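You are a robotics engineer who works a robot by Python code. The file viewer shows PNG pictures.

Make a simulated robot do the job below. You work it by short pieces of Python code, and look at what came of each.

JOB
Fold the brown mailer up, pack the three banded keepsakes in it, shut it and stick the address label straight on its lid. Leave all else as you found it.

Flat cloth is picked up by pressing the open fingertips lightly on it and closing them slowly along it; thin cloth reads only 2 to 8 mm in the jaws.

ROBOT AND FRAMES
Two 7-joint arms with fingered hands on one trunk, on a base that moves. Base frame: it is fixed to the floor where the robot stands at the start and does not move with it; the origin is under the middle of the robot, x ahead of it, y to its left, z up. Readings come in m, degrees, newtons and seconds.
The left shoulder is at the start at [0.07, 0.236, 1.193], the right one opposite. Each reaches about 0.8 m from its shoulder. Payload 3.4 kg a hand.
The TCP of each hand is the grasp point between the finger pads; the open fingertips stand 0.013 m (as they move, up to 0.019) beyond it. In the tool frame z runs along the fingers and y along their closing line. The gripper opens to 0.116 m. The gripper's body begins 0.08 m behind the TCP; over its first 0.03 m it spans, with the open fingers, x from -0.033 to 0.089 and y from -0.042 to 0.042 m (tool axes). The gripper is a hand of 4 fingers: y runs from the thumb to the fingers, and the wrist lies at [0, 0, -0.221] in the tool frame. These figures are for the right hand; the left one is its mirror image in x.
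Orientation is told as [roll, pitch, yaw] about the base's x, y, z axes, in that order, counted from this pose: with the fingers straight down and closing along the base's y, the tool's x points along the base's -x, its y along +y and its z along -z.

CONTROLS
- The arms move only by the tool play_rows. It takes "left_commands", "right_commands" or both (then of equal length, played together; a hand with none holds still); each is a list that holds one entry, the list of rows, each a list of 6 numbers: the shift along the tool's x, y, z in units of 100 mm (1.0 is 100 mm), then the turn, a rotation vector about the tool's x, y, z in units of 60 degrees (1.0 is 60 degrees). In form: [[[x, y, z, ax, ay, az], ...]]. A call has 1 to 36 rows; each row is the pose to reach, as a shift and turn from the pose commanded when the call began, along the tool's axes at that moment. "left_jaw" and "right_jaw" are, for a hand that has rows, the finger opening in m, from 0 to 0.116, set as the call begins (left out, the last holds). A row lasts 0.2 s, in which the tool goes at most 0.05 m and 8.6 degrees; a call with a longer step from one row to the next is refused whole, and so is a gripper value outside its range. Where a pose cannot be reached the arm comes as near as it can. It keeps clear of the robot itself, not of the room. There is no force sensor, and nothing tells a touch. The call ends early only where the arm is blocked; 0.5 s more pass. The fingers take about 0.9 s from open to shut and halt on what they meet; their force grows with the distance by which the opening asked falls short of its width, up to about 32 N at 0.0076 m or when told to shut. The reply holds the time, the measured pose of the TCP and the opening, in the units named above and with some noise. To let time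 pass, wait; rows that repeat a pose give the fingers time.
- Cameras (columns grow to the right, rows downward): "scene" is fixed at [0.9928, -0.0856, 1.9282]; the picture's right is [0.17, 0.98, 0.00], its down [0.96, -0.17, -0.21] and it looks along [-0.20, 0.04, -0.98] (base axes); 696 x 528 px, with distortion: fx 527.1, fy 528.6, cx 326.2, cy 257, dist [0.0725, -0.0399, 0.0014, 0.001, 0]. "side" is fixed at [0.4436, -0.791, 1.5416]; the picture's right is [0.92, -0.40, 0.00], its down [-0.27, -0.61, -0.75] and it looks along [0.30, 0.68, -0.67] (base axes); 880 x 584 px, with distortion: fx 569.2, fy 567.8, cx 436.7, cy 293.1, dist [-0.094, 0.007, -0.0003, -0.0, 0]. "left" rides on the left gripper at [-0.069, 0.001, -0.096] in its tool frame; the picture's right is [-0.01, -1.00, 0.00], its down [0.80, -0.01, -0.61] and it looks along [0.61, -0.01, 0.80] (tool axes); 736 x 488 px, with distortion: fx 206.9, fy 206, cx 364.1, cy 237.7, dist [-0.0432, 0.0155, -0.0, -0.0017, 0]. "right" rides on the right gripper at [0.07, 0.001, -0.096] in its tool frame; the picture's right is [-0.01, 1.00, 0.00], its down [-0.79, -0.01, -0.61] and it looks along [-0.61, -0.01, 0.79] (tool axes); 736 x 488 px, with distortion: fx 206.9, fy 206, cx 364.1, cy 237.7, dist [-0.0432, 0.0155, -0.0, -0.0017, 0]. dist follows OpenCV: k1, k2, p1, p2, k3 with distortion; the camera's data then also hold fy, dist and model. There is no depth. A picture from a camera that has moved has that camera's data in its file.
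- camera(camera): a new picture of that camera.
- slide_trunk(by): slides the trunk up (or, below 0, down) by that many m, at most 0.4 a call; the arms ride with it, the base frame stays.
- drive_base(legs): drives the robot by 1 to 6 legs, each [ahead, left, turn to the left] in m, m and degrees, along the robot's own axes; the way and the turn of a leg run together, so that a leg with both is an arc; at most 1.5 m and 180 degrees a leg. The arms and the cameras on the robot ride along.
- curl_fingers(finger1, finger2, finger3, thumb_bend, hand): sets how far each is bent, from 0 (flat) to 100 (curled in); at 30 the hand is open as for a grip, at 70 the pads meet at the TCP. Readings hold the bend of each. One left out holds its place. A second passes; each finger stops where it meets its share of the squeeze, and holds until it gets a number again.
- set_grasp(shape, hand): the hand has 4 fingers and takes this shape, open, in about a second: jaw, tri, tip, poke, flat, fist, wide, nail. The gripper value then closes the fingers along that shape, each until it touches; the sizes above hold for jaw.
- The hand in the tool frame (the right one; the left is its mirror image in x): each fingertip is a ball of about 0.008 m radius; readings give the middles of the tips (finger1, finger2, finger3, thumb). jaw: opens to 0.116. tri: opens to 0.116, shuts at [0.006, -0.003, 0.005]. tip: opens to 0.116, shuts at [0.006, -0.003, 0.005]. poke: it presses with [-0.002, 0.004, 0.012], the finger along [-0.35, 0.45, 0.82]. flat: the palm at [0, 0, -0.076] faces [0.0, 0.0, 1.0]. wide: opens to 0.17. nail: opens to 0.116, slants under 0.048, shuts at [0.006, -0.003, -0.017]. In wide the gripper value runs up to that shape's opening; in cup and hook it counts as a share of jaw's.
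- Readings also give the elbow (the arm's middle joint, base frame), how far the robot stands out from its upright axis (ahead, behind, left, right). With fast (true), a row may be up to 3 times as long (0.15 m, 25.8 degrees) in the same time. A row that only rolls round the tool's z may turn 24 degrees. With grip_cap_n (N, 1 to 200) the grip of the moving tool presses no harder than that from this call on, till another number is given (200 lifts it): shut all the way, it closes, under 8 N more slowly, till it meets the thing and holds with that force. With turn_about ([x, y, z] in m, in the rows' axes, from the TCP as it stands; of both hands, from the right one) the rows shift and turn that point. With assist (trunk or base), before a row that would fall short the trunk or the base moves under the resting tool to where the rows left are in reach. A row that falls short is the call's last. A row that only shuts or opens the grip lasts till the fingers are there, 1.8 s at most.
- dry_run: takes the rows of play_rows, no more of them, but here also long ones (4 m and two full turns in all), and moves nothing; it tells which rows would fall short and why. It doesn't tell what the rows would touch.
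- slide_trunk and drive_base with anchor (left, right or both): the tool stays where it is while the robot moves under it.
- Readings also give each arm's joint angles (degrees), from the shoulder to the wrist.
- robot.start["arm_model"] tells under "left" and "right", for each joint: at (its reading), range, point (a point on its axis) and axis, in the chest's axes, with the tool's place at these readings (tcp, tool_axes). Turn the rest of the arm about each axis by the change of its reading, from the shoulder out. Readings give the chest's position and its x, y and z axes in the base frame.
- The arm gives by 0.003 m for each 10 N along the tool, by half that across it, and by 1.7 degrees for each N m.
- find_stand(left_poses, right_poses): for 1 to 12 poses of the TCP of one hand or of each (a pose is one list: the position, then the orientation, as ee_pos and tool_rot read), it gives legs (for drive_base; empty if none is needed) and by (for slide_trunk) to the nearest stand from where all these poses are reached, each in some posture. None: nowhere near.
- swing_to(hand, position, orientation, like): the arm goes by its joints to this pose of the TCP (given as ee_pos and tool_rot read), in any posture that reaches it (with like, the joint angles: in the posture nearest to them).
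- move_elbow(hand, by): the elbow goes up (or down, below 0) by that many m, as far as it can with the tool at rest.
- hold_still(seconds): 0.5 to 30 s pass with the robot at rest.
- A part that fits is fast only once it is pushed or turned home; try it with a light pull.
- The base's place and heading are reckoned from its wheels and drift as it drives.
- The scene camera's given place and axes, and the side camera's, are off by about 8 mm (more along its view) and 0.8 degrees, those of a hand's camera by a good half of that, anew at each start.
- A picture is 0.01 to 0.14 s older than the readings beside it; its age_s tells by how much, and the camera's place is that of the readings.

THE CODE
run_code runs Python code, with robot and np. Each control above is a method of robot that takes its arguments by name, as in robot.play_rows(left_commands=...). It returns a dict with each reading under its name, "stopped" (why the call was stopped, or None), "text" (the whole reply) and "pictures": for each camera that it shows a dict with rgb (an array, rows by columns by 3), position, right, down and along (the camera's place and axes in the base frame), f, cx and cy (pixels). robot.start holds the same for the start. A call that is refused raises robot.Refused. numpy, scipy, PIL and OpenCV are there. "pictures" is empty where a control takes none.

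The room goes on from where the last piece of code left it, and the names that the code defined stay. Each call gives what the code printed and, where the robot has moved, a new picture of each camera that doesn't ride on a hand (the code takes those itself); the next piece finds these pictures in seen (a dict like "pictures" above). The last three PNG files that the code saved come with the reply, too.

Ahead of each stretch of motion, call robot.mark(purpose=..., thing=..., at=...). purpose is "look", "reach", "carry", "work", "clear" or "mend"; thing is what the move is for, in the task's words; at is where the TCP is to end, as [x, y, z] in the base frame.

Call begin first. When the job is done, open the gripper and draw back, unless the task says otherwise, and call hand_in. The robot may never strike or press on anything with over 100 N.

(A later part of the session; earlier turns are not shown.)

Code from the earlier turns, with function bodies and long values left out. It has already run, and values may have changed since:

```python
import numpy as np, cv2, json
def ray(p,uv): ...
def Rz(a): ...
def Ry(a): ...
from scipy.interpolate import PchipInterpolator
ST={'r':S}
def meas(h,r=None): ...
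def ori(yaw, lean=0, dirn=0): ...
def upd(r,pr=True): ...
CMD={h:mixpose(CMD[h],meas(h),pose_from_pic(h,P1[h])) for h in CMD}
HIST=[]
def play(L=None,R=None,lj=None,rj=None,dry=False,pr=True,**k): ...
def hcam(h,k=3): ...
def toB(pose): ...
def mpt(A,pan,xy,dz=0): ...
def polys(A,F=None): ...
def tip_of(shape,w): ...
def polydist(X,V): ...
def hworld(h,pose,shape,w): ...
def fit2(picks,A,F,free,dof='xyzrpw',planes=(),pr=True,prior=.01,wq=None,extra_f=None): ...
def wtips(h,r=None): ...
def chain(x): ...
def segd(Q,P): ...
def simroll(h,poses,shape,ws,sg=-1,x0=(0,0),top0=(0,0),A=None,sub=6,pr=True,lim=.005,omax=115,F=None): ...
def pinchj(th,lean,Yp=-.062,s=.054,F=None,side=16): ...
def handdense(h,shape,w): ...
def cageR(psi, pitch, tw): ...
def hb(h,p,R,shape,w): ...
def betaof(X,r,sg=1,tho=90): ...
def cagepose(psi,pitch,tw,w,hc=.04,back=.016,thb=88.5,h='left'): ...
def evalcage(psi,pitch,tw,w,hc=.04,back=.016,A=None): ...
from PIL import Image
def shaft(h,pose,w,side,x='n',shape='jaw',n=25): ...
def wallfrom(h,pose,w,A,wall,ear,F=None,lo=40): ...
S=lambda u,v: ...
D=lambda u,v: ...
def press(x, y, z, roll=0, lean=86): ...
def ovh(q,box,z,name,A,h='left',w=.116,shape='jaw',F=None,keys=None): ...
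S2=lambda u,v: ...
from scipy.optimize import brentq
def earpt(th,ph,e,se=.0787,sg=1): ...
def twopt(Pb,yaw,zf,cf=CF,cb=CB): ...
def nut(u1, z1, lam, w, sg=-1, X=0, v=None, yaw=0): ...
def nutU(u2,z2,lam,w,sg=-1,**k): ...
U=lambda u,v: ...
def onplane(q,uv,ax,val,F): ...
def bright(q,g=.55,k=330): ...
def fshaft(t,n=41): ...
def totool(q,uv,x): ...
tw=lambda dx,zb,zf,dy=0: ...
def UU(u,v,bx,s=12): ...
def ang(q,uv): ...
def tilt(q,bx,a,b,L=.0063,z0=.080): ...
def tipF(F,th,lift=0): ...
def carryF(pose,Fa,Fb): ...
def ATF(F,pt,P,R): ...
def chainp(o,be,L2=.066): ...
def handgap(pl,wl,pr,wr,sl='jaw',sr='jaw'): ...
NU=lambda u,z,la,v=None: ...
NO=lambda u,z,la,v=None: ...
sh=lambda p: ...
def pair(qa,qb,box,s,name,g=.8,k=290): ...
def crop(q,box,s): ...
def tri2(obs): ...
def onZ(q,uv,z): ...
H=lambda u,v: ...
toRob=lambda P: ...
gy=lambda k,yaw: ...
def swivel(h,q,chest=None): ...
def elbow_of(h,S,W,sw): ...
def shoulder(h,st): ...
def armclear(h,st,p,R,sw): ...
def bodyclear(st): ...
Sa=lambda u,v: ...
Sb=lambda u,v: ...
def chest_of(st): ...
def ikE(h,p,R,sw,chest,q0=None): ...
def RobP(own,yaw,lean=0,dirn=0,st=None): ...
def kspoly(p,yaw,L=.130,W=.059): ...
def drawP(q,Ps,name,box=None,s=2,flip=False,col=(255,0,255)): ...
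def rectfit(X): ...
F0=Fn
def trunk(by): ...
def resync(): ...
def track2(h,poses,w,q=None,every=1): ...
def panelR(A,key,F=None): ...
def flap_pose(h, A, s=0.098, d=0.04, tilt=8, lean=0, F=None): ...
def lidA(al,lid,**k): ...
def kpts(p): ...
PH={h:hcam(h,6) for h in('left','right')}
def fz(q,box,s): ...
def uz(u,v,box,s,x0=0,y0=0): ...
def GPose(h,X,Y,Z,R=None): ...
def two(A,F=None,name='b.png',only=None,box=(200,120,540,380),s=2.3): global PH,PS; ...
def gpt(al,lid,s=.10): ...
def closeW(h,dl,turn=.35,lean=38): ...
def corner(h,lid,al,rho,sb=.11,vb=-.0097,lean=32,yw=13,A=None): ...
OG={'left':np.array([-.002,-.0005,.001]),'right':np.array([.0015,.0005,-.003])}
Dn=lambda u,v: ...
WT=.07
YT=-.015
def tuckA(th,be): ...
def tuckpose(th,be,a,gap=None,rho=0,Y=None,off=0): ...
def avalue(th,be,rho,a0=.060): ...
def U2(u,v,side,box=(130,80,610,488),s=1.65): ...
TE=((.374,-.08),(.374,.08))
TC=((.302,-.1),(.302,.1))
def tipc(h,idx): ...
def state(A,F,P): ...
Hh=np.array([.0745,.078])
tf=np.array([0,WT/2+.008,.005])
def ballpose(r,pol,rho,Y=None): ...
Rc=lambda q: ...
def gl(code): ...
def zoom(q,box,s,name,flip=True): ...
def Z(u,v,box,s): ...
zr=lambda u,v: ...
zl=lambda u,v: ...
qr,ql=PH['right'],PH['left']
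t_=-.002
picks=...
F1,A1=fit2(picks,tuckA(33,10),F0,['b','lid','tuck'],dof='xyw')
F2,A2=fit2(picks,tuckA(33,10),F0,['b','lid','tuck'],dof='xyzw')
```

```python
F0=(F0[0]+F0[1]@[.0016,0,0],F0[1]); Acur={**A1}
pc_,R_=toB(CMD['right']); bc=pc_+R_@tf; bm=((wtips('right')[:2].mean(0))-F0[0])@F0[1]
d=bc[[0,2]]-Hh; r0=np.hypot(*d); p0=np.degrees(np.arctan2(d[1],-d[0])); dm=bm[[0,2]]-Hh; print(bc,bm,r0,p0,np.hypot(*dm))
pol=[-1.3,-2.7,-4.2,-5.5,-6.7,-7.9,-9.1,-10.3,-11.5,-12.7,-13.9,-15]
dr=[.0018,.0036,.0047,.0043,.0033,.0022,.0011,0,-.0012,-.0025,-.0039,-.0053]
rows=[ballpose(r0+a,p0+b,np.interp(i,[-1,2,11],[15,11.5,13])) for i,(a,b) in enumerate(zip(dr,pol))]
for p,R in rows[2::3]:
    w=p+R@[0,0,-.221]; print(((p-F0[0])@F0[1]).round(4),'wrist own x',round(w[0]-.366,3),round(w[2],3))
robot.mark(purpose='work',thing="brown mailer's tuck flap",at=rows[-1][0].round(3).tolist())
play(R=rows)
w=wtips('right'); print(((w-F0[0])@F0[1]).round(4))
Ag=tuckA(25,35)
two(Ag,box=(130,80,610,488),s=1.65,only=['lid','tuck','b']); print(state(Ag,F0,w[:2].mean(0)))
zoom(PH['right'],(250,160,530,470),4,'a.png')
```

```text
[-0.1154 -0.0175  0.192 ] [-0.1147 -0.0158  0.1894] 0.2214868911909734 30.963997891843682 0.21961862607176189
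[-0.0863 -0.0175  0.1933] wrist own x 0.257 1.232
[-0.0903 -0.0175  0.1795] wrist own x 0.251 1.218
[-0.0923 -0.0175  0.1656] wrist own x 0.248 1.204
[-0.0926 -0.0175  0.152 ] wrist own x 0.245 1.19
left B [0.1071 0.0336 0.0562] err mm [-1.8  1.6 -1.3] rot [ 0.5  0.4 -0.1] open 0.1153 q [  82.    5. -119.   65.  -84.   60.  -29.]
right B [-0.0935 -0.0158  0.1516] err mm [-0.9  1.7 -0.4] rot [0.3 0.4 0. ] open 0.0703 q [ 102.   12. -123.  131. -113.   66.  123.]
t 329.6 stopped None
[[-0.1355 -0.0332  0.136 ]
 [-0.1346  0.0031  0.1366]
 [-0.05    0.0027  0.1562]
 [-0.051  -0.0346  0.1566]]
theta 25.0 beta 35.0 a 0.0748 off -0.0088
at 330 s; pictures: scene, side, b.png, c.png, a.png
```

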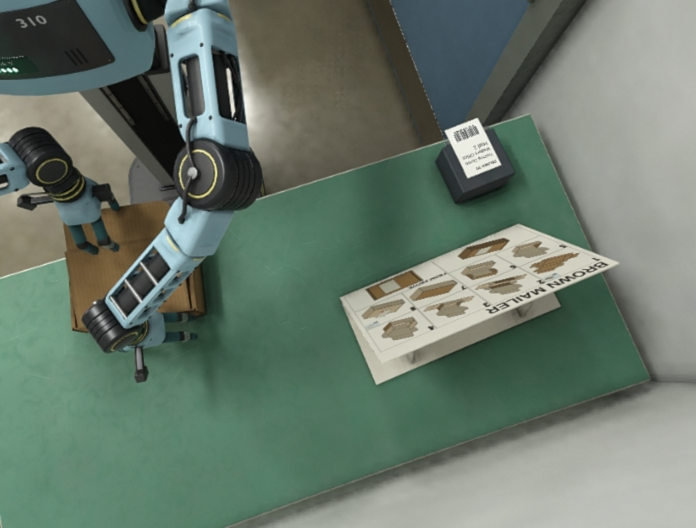

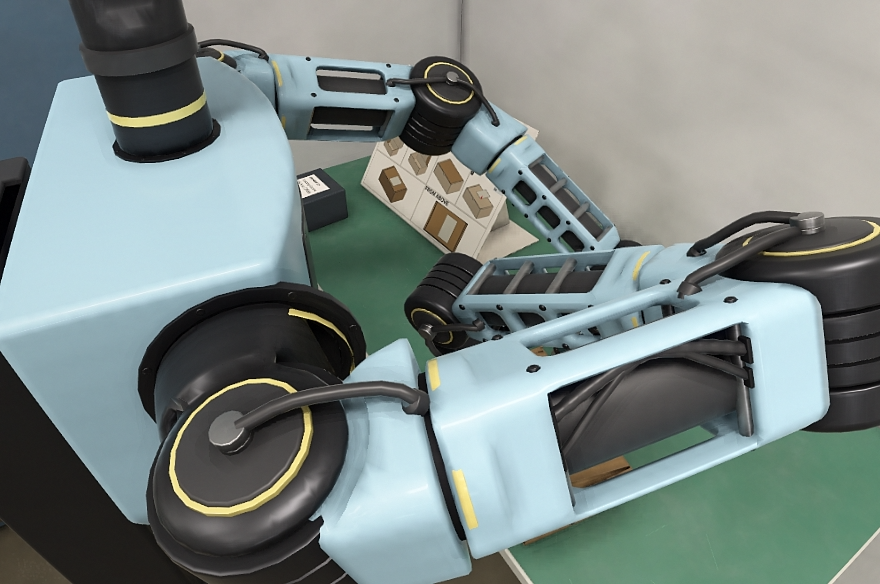

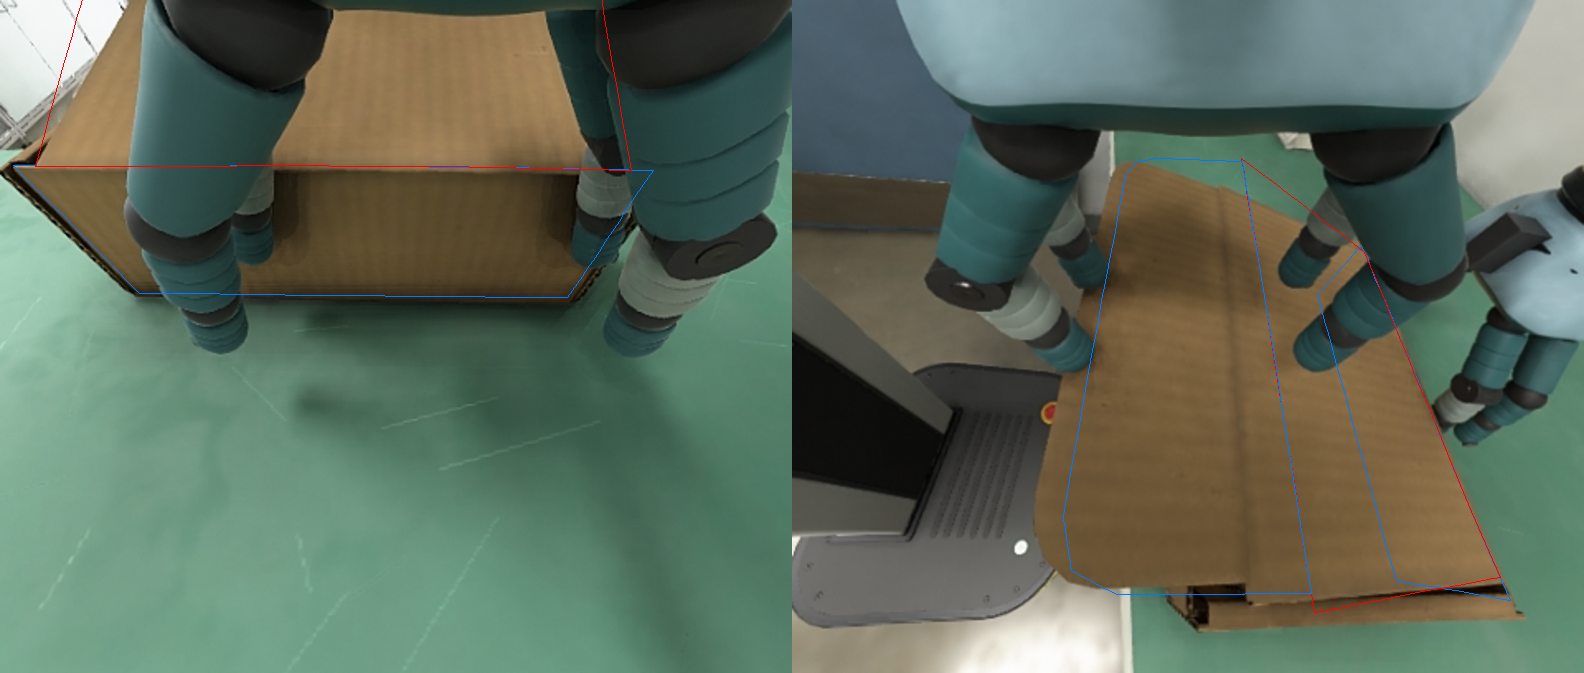

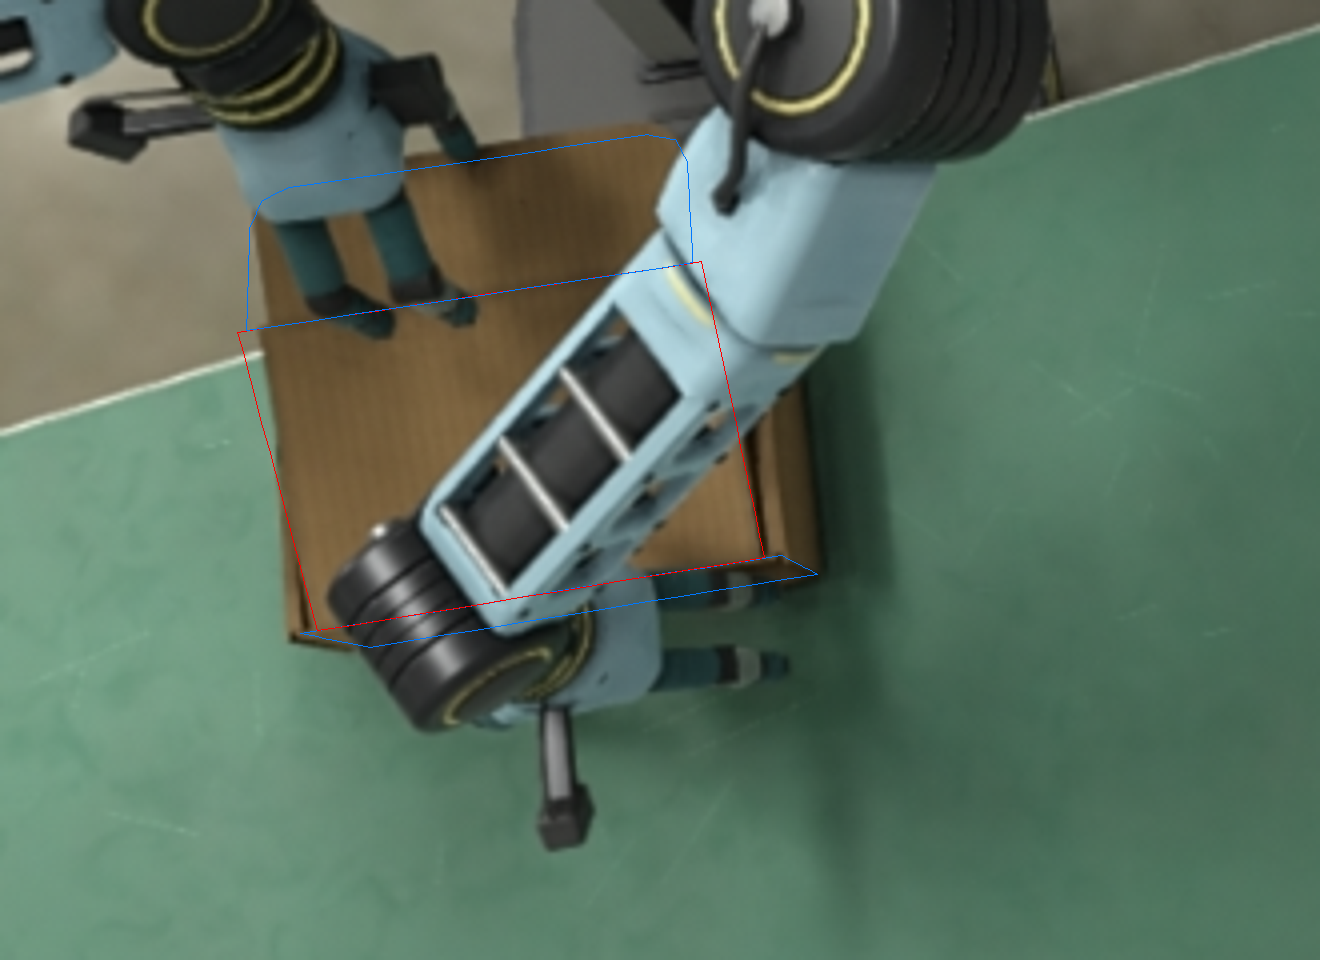

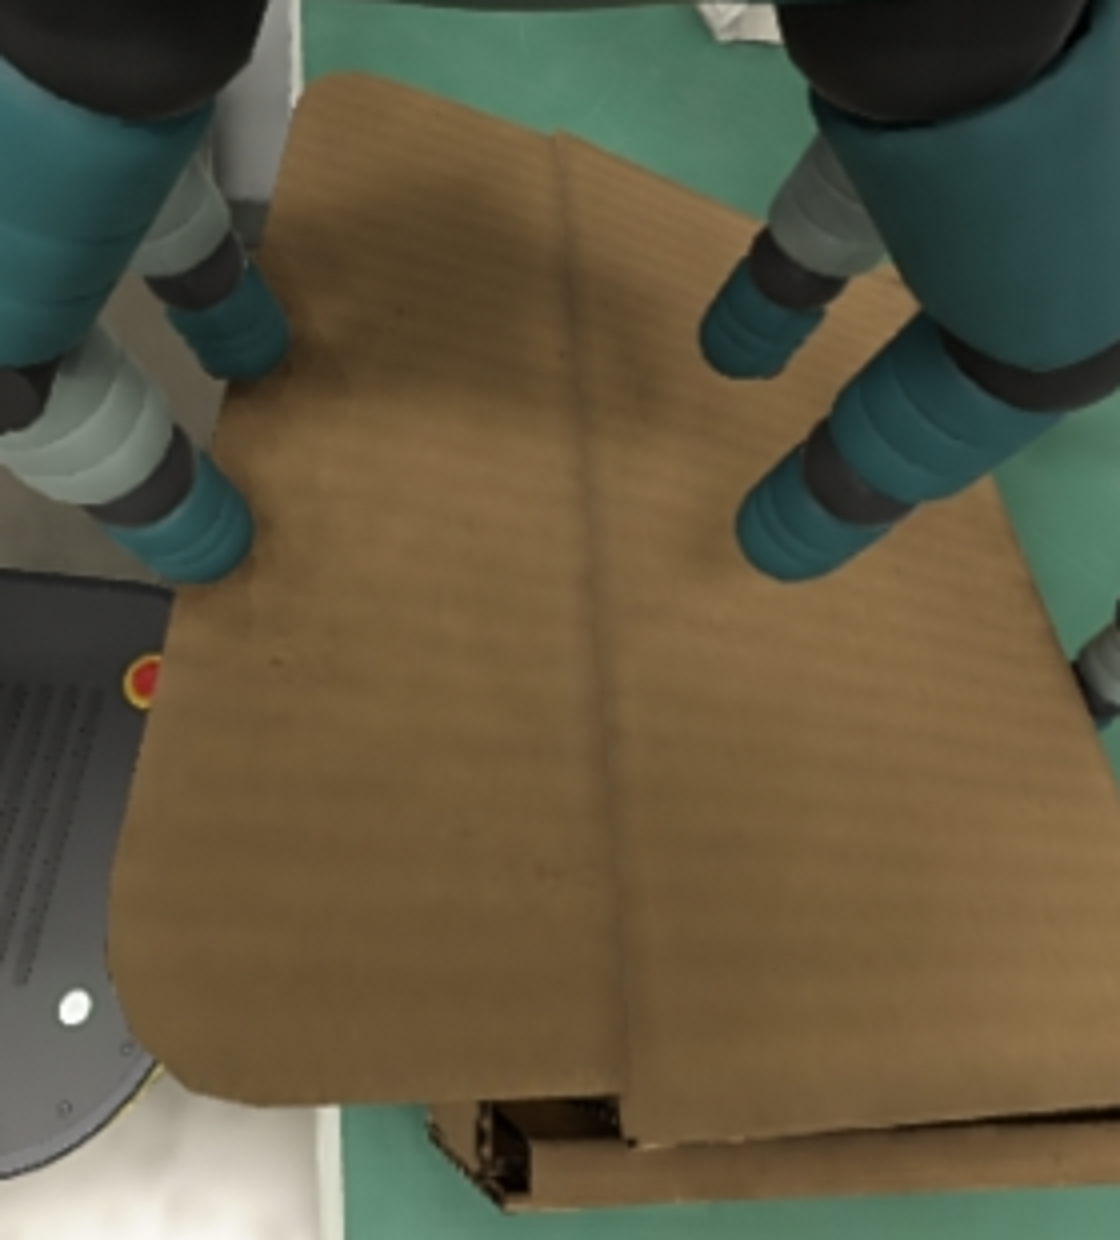

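```python
qr,ql=PH['right'],PH['left']
picks=[(qr,zr(560,130),'lid',(.302,.107),t_),(qr,zr(632,1143),'lid',(.302,-.107),t_),(qr,U2(1503,584,'right'),'lid',(.1535,-.107),t_),
 (qr,zr(283,160),'tuck',TE,t_),(qr,zr(153,700),'tuck',TE,t_),(qr,zr(118,860),'tuck',TE,t_),(qr,zr(598,620),'tuck',TC,t_),
 (qr,zr(400,1103),'tuck',((.302,-.103),(.356,-.103)),t_),(qr,zr(450,98),'tuck',((.302,.103),(.356,.103)),t_),
 (ql,U2(38,167,'left'),'lid',(.1535,-.107),t_),(ql,U2(124,8,'left'),'lid',((.1535,-.107),(.302,-.107)),t_),(ql,U2(136,296,'left'),'b',(.0757,-.115),t_),(ql,U2(567,304,'left'),'b',(.0757,.115),t_)]
F1,A1=fit2(picks,tuckA(17,6),F0,['b','lid','tuck'],dof='xyw'); print((F1[0]-F0[0])@F0[1])
print(state(A1,F1,wtips('right')[:2].mean(0)))
F2,A2=fit2(picks[:9],tuckA(17,6),F0,['lid','tuck'],dof='xyzw'); print(state(A2,F2,wtips('right')[:2].mean(0)))
print(((wtips('left')-F1[0])@F1[1]).round(4)); print(ST['r']['right_fingertips'],ST['r']['right_bend'],ST['r']['left_fingertips'])
```

```text
pose [ 0.7551 -0.4435  0.8225] [ 0.    0.   -1.75] {'b': 91.0, 'lid': 74.5, 'tuck': 3.3} res [0.5 1.8 2.3 0.1 0.1 0.4 0.8 0.4 0.2 7.9 1.2 0.8 0.2] []
[ 0.001  -0.0006  0.    ]
theta 14.5 beta 3.3 a 0.0694 off -0.0081
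pose [ 0.7545 -0.4443  0.821 ] [ 0.    0.   -1.99] {'lid': 74.2, 'tuck': 4.5} res [0.4 0.6 0.1 0.4 0.  0.5 0.5 1.  0. ] []
theta 15.1 beta 4.5 a 0.0695 off -0.0086
[[ 0.1246  0.1015  0.0517]
 [ 0.0859  0.1006  0.0518]
 [ 0.087  -0.0318  0.0507]
 [ 0.1253 -0.0303  0.0511]]
[[0.0175, 0.0444, 0.006], [-0.0188, 0.0434, 0.0058], [-0.0185, -0.0434, 0.0051], [0.0188, -0.0426, 0.0043]] [45.0, 45.0, 46.0, 46.0] [[-0.0194, 0.0661, 0.0049], [0.0193, 0.0655, 0.0051], [0.0192, -0.0669, 0.0051], [-0.0191, -0.0657, 0.0044]]
at 330 s; pictures: none, as the robot has not moved
```

```python
F0=(F0[0]+F0[1]@[.0008,-.0005,0],Rz(-1.5)); Acur={**A1,'b':90.9}
seenb={}
for r,_ in HIST:
    for h in('left','right'):
        if r.get(h+'_shape') in('jaw',None) or True:
            seenb.setdefault((r.get(h+'_shape'),int(r[h+'_bend'][1])//4*4),(r[h+'_bend'],r[h+'_fingertips'][1],r[h+'_fingertips'][2]))
for k in sorted(seenb,key=str): print(k,seenb[k])
```

```text
('fingers', 32) ([29.0, 32.0, 36.0, 25.0], [0.0195, 0.063, 0.0013], [0.0192, -0.0584, 0.0048])
('fingers', 36) ([37.0, 37.0, 66.0, 67.0], [-0.0185, 0.0563, 0.0027], [-0.0191, -0.0123, 0.0062])
('jaw', 28) ([30.0, 30.0, 30.0, 29.0], [0.019, 0.0662, 0.0046], [0.0182, -0.0651, 0.0047])
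('jaw', 36) ([39.0, 39.0, 39.0, 39.0], [0.0188, 0.0533, 0.004], [0.0191, -0.0532, 0.0055])
('jaw', 40) ([43.0, 43.0, 42.0, 43.0], [0.0193, 0.0477, 0.0044], [0.0195, -0.0488, 0.0044])
('jaw', 44) ([44.0, 45.0, 43.0, 43.0], [0.0189, 0.0453, 0.0051], [0.019, -0.0469, 0.005])
('jaw', 48) ([51.0, 51.0, 50.0, 46.0], [0.0187, 0.0348, 0.0053], [0.0188, -0.0371, 0.0046])
('jaw', 52) ([55.0, 55.0, 76.0, 70.0], [-0.0186, 0.0287, 0.0043], [-0.019, 0.0048, 0.0015])
('jaw', 56) ([58.0, 58.0, 58.0, 57.0], [0.0189, 0.0256, 0.0036], [0.0184, -0.0256, 0.0049])
('jaw', 60) ([66.0, 62.0, 66.0, 66.0], [-0.0189, 0.0203, 0.0059], [-0.0192, -0.0139, 0.0047])
('jaw', 64) ([64.0, 64.0, 64.0, 63.0], [0.0194, 0.0168, 0.0042], [0.0195, -0.0168, 0.004])
('jaw', 68) ([71.0, 71.0, 71.0, 72.0], [0.019, 0.0056, 0.0024], [0.019, -0.0055, 0.0041])
('jaw', 72) ([73.0, 72.0, 70.0, 70.0], [0.0192, 0.0046, 0.0025], [0.018, -0.0071, 0.0064])
('nail', 28) ([29.0, 30.0, 30.0, 25.0], [-0.0192, 0.0655, 0.0045], [-0.0191, -0.0654, 0.0048])
('nail', 32) ([35.0, 35.0, 35.0, 35.0], [-0.019, 0.0583, 0.005], [-0.0191, -0.0578, 0.0046])
('nail', 56) ([59.0, 59.0, 59.0, 48.0], [-0.0192, 0.0273, -0.0151], [-0.0188, -0.0263, -0.0149])
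('nail', 60) ([63.0, 63.0, 64.0, 48.0], [-0.0185, 0.0232, -0.0168], [-0.0181, -0.0225, -0.0179])
('nail', 64) ([64.0, 64.0, 64.0, 48.0], [-0.0181, 0.0237, -0.0182], [-0.0181, -0.0225, -0.0179])
('nail', 72) ([75.0, 75.0, 74.0, 54.0], [-0.0181, 0.0077, -0.0163], [-0.0191, -0.0088, -0.0165])
('nail', 76) ([76.0, 77.0, 76.0, 54.0], [-0.0188, 0.0062, -0.018], [-0.0195, -0.0058, -0.0197])
('wide', 0) ([0.0, 0.0, 0.0, 0.0], [0.0192, 0.096, -0.0151], [0.0186, -0.0936, -0.013])
at 330 s; pictures: none, as the robot has not moved
```

```python
def rhand(pose,wb=.154):
    Xf,rf,Nf=hworld('right',pose,'jaw',WT); Xb,rb,Nb=hworld('right',pose,'wide',wb)
    m=np.array(['-' in x for x in Nb]); return np.where(m[:,None],Xb,Xf),rf,Nf
def rcheck(pose,A):
    X,r,N=rhand(pose); Y,s,M=hworld('left',meas('left'),'jaw',.116); d=np.linalg.norm(X[:,None]-Y[None],axis=2)-r[:,None]-s[None]; i,j=np.unravel_index(d.argmin(),d.shape)
    o=['hands %d %s/%s'%(d[i,j]*1000,N[i],M[j])]
    for k in('lid','f','tuck'):
        dd=polydist(X,polys(A,F0)[k])-r-.002; i=dd.argmin(); o.append('%s %.1f %s'%(k,dd[i]*1000,N[i]))
    w=pose[0]+pose[1]@[0,0,-.221]; return o+['wx %.3f'%(w[0]-.366)]
print(tip_of('wide',.154),tip_of('wide',.17))
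WC=np.array([-.083,.078])
def fulc(th):
    c=Hh+.1485*np.array([-np.cos(np.radians(th)),np.sin(np.radians(th))])
    g=brentq(lambda g:(c-WC)@[-np.sin(g),np.cos(g)]-.002,-.5,1.5); return np.degrees(g)+th
OG['right']=np.array([0,.002,-.001])
for th,be,a in[(14.5,4,.0695),(8,4,.062),(1.2,5,.056),(2,fulc(2),.054),(3.3,fulc(3.3),.052),(5,fulc(5),.050),(7,fulc(7),.0485),(10,fulc(10),.047),(15,fulc(15),.046),(22,fulc(22),.0455),(29,95,.045),(32,100,.0445),(32,108,.0435),(26,104,.043),(22,101,.043)]:
    P,inf=tuckpose(th,be,a,rho=12); A=tuckA(th,be); e=mpt(A,'tuck',(.374,0))
    print(th,round(be),a,inf[2],'edge',e[[0,2]].round(4),rcheck((P[0]+F0[1]@OG['right'],P[1]),A))
```

```text
(0.08499999999999999, np.float64(-0.0060177799731072484)) (0.093, np.float64(-0.013027390386409751))
14.5 4 0.0695 [-0.136, -0.015, 0.137] edge [-0.1401  0.1281] ['hands 68 tip-n/box', 'lid 60.2 tip+n', 'f 71.2 tip+n', 'tuck -0.0 tip+n', 'wx 0.248']
8 4 0.062 [-0.134, -0.015, 0.113] edge [-0.1444  0.1035] ['hands 65 tip-n/box', 'lid 49.8 tip-n', 'f 53.5 tip+n', 'tuck -0.0 tip+n', 'wx 0.250']
1.2 5 0.056 [-0.131, -0.015, 0.087] edge [-0.1458  0.0761] ['hands 67 tip-n/box', 'lid 35.0 tip-c', 'f 40.6 tip+n', 'tuck 0.0 tip+c', 'wx 0.253']
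2 21 0.054 [-0.128, -0.015, 0.075] edge [-0.1421  0.0599] ['hands 71 tip-n/box', 'lid 22.0 tip-c', 'f 37.5 tip+n', 'tuck -0.0 tip+n', 'wx 0.255']
3.3 37 0.052 [-0.123, -0.015, 0.066] edge [-0.1337  0.0465] ['hands 67 tip-n/prox-n', 'lid 11.2 tip-n', 'f 32.4 tip+n', 'tuck -0.0 tip+n', 'wx 0.261']
5 51 0.05 [-0.115, -0.015, 0.061] edge [-0.1231  0.0386] ['hands 60 tip-c/mid-n', 'lid 5.1 tip-n', 'f 25.3 tip+n', 'tuck -0.0 tip+n', 'wx 0.268']
7 62 0.0485 [-0.109, -0.015, 0.062] edge [-0.1139  0.0367] ['hands 54 tip-c/mid-n', 'lid 3.8 tip-n', 'f 18.9 tip+n', 'tuck -0.0 tip+n', 'wx 0.275']
10 72 0.047 [-0.102, -0.015, 0.067] edge [-0.1052  0.0398] ['hands 48 tip-n/prox-n', 'lid 6.4 tip-n', 'f 12.3 tip+n', 'tuck -0.0 tip+n', 'wx 0.281']
15 82 0.046 [-0.096, -0.015, 0.078] edge [-0.097   0.0499] ['hands 40 tip-n/prox-n', 'lid 13.7 tip-n', 'f 5.2 tip+n', 'tuck -0.0 tip+n', 'wx 0.287']
22 90 0.0455 [-0.089, -0.015, 0.095] edge [-0.0896  0.0665] ['hands 31 tip-n/prox-n', 'lid 25.1 tip-n', 'f 9.1 tip+n', 'tuck -0.0 tip+n', 'wx 0.294']
29 95 0.045 [-0.083, -0.015, 0.113] edge [-0.0847  0.084 ] ['hands 21 tip-n/box', 'lid 29.3 mid+n', 'f 25.2 tip+c', 'tuck -0.0 tip+n', 'wx 0.301']
32 100 0.0445 [-0.077, -0.015, 0.119] edge [-0.0784  0.0897] ['hands 17 tip-n/box', 'lid 28.1 mid+n', 'f 31.5 tip+c', 'tuck -0.0 tip+n', 'wx 0.306']
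32 108 0.0435 [-0.072, -0.015, 0.117] edge [-0.0689  0.0866] ['hands 14 tip-n/box', 'lid 23.8 mid+c', 'f 30.1 tip+c', 'tuck -0.0 tip+n', 'wx 0.312']
26 104 0.043 [-0.078, -0.015, 0.103] edge [-0.074   0.0725] ['hands 20 tip-n/prox-n', 'lid 22.5 mid+c', 'f 15.5 tip+c', 'tuck 0.0 tip+c', 'wx 0.306']
22 101 0.043 [-0.081, -0.015, 0.093] edge [-0.0769  0.0627] ['hands 23 tip-n/prox-n', 'lid 21.9 mid+c', 'f 5.5 tip+c', 'tuck -0.0 tip+n', 'wx 0.302']
at 330 s; pictures: none, as the robot has not moved
```

```python
keys=[(14.5,4,.0695),(8,4,.0635),(1.2,5,.058),(2,fulc(2),.0555),(3.3,fulc(3.3),.053),(5,fulc(5),.0505),(7.3,fulc(7),.048)]
def tpath(keys,step=.008,rho=12):
    K=np.array(keys,float); C=np.array([mpt(tuckA(k[0],k[1]),'tuck',(.302+k[2],0),-.01) for k in K]); s=np.r_[0,np.cumsum(np.linalg.norm(np.diff(C,axis=0),axis=1))]
    n=int(np.ceil(s[-1]/step)); f=PchipInterpolator(s,K,axis=0); return [tuckpose(*f(x),rho=rho)[0] for x in np.linspace(0,s[-1],n+1)[1:]]
rows=tpath(keys,.007); print(len(rows), toB(CMD['right'])[0].round(4), toB(rows[0])[0].round(4))
robot.mark(purpose='work',thing="brown mailer's tuck flap",at=rows[-1][0].round(3).tolist())
r=robot.curl_fingers(hand='right',finger3=10,thumb_bend=10); ST['r']=r; upd(r)
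print(r['right_fingertips'],r['right_bend'],r['stopped']); print(((wtips('right')-F0[0])@F0[1]).round(4))
ft=np.array(r['right_fingertips'])
if ft[2:,1].max()<-.078 and abs(ft[:2,1].mean()-.044)<.003:
    play(R=rows,grip_cap_n=40)
    w=wtips('right'); print(((w-F0[0])@F0[1]).round(4),ST['r']['right_fingertips'])
    Ag=tuckA(7,62); two(Ag,box=(130,80,610,488),s=1.65,only=['lid','tuck','b','f']); print(state(Ag,F0,w[:2].mean(0)))
    zoom(PH['right'],(250,130,600,470),3.5,'a.png')
```

```text
13 [-0.0933 -0.0175  0.152 ] [-0.0948 -0.017   0.1452]
left B [0.1062 0.0347 0.0562] err mm [-1.7  1.7 -1.3] rot [ 0.5  0.4 -0.1] open 0.1153 q [  82.    5. -119.   65.  -84.   60.  -29.]
right B [-0.0939 -0.016   0.1519] err mm [-0.6  1.5 -0.1] rot [0.3 0.4 0. ] open 0.0993 q [ 103.   13. -123.  131. -113.   66.  123.]
t 330.7 stopped None
[[0.0186, 0.0436, 0.0039], [-0.0188, 0.0431, 0.0035], [-0.0187, -0.0603, 0.0026], [0.0183, -0.0714, 0.0009]] [46.0, 46.0, 34.0, 33.0] None
[[-0.1355 -0.0347  0.1385]
 [-0.1353  0.0027  0.1392]
 [-0.0346  0.003   0.1626]
 [-0.024  -0.034   0.1665]]
at 331 s; pictures: scene, side
```

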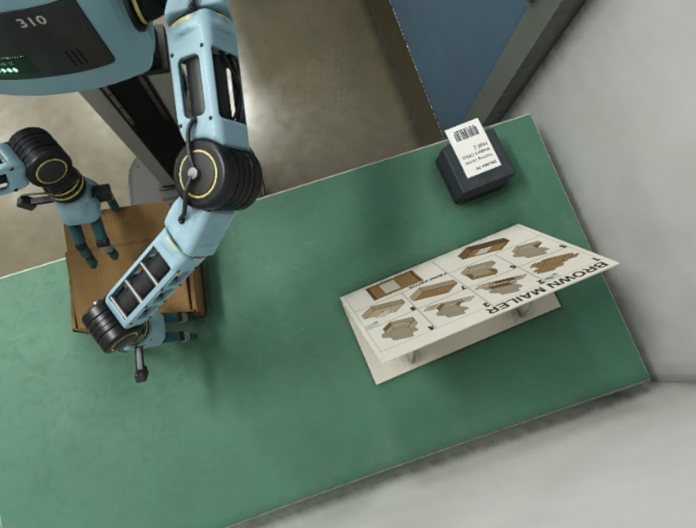

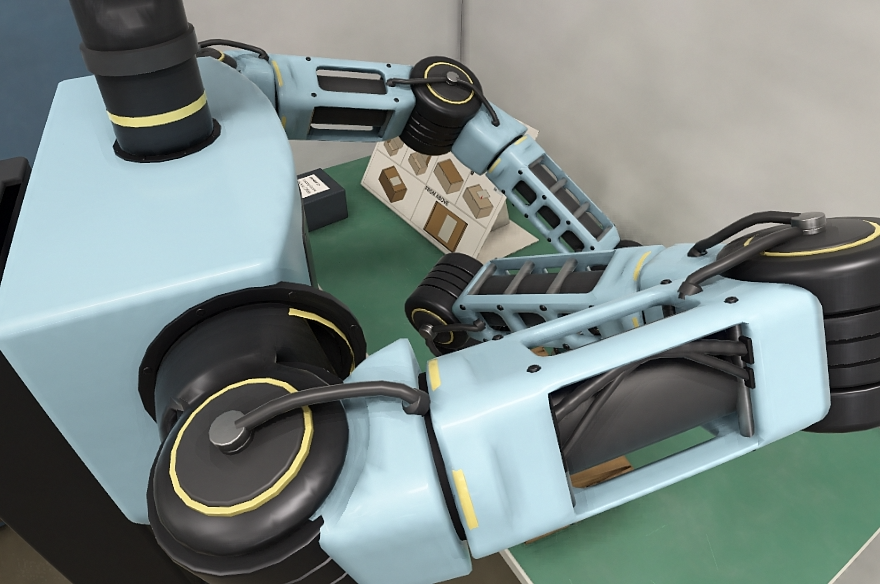

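```python
r=robot.camera(camera='right'); print({k:r[k] for k in r if k.startswith('right') or k=='t'}); ST['r']=r if 'right_fingertips' in r else ST['r']
zoom(r['pictures']['right'],(150,80,620,470),2.5,'a.png')
```

```text
{}
at 331 s; pictures: a.png
```

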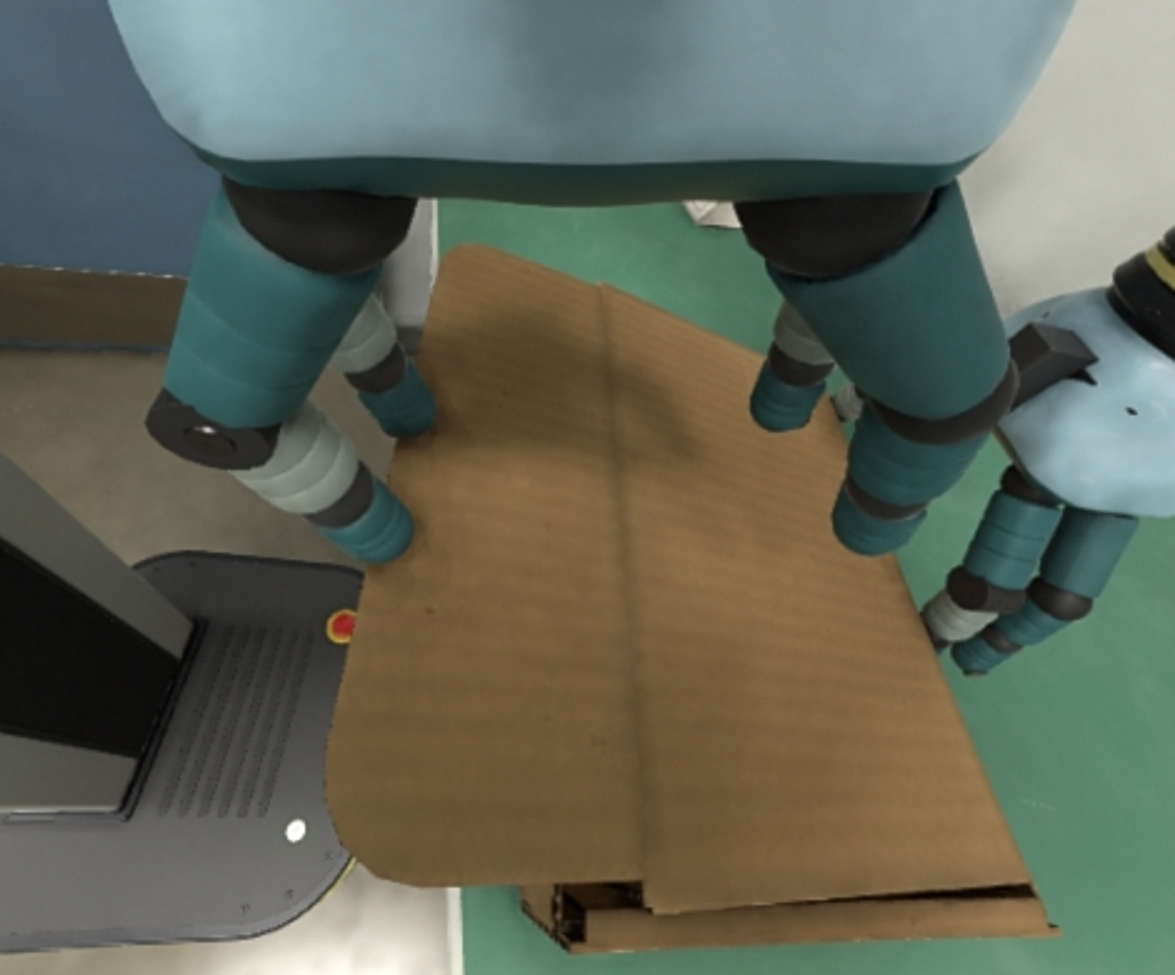

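```python
q=hcam('right')
P_,R_=q['pose']
for (u,v),xs in(((785,400),-.019),((875,518),.019),((403,408),-.019),((378,528),.019)):
    d=np.ravel(ray(q,Z(u,v,(150,80),2.5))[0] if np.ndim(ray(q,Z(u,v,(150,80),2.5)))>1 else ray(q,Z(u,v,(150,80),2.5))); o=R_.T@(q['position']-P_); d=R_.T@d; print((o+d*(xs-o[0])/d[0]).round(4))
d=robot.dry_run(right_commands=[[[0,0,0,0,0,0]]]); print(d['text'][:600])
```

```text
[-0.019  -0.0617  0.0007]
[ 0.019  -0.071  -0.0025]
[-0.019   0.0447  0.0043]
[0.019  0.0436 0.0022]
every row is in reach
right fingertips at the last pose, as now bent (base frame): [[0.62, -0.475, 0.959], [0.621, -0.437, 0.959], [0.722, -0.439, 0.984], [0.73, -0.477, 0.987]]
at 331 s; pictures: scene, side
```

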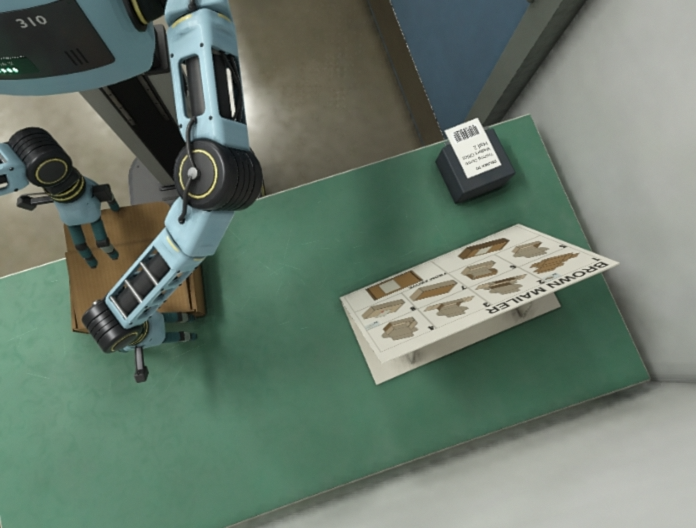

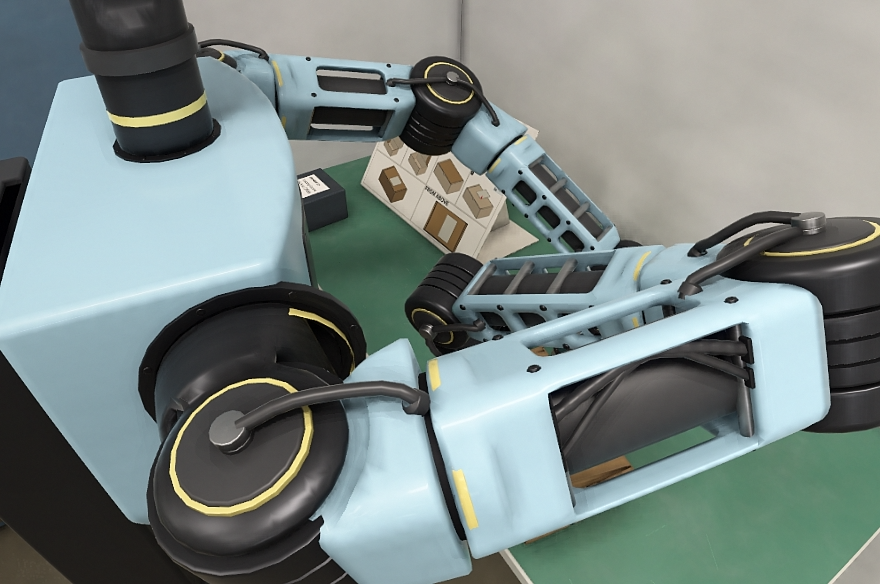

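```python
TB=np.array([0,-.061,.002])
def backgap(th,be,a,rho):
    A=tuckA(th,be); C=mpt(A,'tuck',(.302+a,YT),-.01); o,Q=panelR(A,'lid',(np.zeros(3),np.eye(3))); return -((C+Ry(-rho)@ori(90)@(TB-tf)-o)@Q[:,2])-.01
def tpath(keys,step=.008):
    K=np.array(keys,float); C=np.array([mpt(tuckA(k[0],k[1]),'tuck',(.302+k[2],0),-.01) for k in K]); s=np.r_[0,np.cumsum(np.linalg.norm(np.diff(C,axis=0),axis=1))]
    n=int(np.ceil(s[-1]/step)); f=PchipInterpolator(s,K,axis=0); out=[]
    for x in np.linspace(0,s[-1],n+1)[1:]:
        th,be,a,rho=f(x); P,inf=tuckpose(th,be,a,rho=rho); out.append(P); w=P[0]+P[1]@[0,0,-.221]
        print('th %.1f be %.1f a %.4f rho %.1f'%(th,be,a,rho),inf[2],'backgap %.1f wx %.3f wz %.3f'%(backgap(th,be,a,rho)*1000,w[0]-.366,w[2]))
    return out
keys=[(14.5,4,.0695,13),(8,4,.0635,13),(1.2,5,.058,13.5),(2,fulc(2),.055,15.5),(3.3,fulc(3.3),.0525,18),(5,fulc(5),.050,20),(7.3,fulc(7),.0475,20.5)]
rows=tpath(keys,.007); play(R=rows,dry=True)
```

```text
th 12.7 be 4.0 a 0.0677 rho 13.0 [-0.136, -0.015, 0.13] backgap 43.0 wx 0.244 wz 1.184
th 10.8 be 4.0 a 0.0660 rho 13.0 [-0.136, -0.015, 0.123] backgap 40.1 wx 0.244 wz 1.177
th 9.0 be 4.0 a 0.0644 rho 13.0 [-0.135, -0.015, 0.117] backgap 37.2 wx 0.244 wz 1.170
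th 7.1 be 4.0 a 0.0628 rho 13.0 [-0.135, -0.015, 0.109] backgap 34.1 wx 0.244 wz 1.163
th 4.7 be 4.1 a 0.0613 rho 13.1 [-0.135, -0.015, 0.101] backgap 30.2 wx 0.244 wz 1.154
th 2.5 be 4.4 a 0.0599 rho 13.2 [-0.134, -0.015, 0.092] backgap 26.4 wx 0.245 wz 1.146
th 1.3 be 4.8 a 0.0584 rho 13.4 [-0.133, -0.015, 0.087] backgap 24.3 wx 0.245 wz 1.141
th 1.4 be 9.1 a 0.0568 rho 14.1 [-0.132, -0.015, 0.084] backgap 21.5 wx 0.244 wz 1.137
th 2.0 be 19.9 a 0.0551 rho 15.4 [-0.129, -0.015, 0.075] backgap 14.5 wx 0.240 wz 1.128
th 2.7 be 29.7 a 0.0536 rho 16.9 [-0.126, -0.015, 0.069] backgap 9.7 wx 0.238 wz 1.121
th 3.6 be 40.4 a 0.0519 rho 18.5 [-0.121, -0.015, 0.064] backgap 6.0 wx 0.236 wz 1.116
th 5.1 be 51.8 a 0.0499 rho 20.0 [-0.115, -0.015, 0.061] backgap 3.8 wx 0.236 wz 1.112
th 7.3 be 62.3 a 0.0475 rho 20.5 [-0.108, -0.015, 0.063] backgap 3.8 wx 0.241 wz 1.114
13 rows: every row is in reach
right fingertips at the last pose, as now bent (base frame): [[0.645, -0.475, 0.886], [0.646, -0.437, 0.886], [0.743, -0.439, 0.924], [0.751, -0.478, 0.928]]
at 331 s; pictures: scene, side
```

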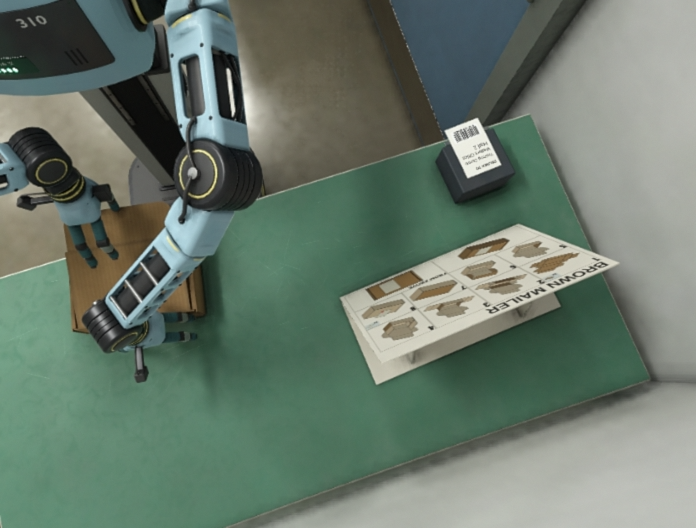

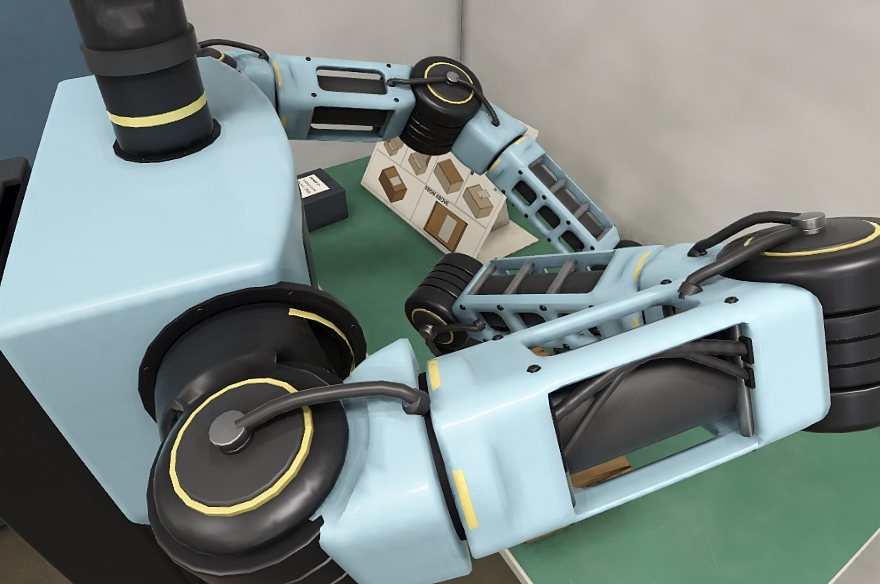

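```python
robot.mark(purpose='work',thing="brown mailer's tuck flap",at=rows[-1][0].round(3).tolist())
play(R=rows,grip_cap_n=40)
w=wtips('right'); print(((w-F0[0])@F0[1]).round(4),ST['r']['right_fingertips'],ST['r']['right_bend'])
Ag=tuckA(7,62); two(Ag,box=(130,80,610,488),s=1.65,only=['lid','tuck','b','f']); print(state(Ag,F0,w[:2].mean(0)))
zoom(PH['right'],(250,130,600,470),3.5,'a.png')
```

```text
left B [0.1085 0.0361 0.0581] err mm [0.5 3.  0.6] rot [0.2 0.3 0.3] open 0.1154 q [  82.    5. -119.   64.  -84.   60.  -29.]
right B [-0.0725 -0.0157  0.0817] err mm [-2.8  1.3 -2.5] rot [-0.1  0.6  0.1] open 0.1154 q [  92.    6. -132.  122. -132.   66.  131.]
t 333.9 stopped None
[[-0.1141 -0.0345  0.0622]
 [-0.1164  0.0038  0.0625]
 [ 0.004   0.0037  0.1154]
 [ 0.0045 -0.0357  0.1151]] [[0.0187, 0.0458, 0.0042], [-0.0196, 0.0477, 0.0031], [-0.0192, -0.0835, -0.0057], [0.0202, -0.0838, -0.0052]] [44.0, 43.0, 11.0, 5.0]
theta 7.0 beta 62.0 a 0.0517 off -0.0154
at 334 s; pictures: scene, side, b.png, c.png, a.png
```

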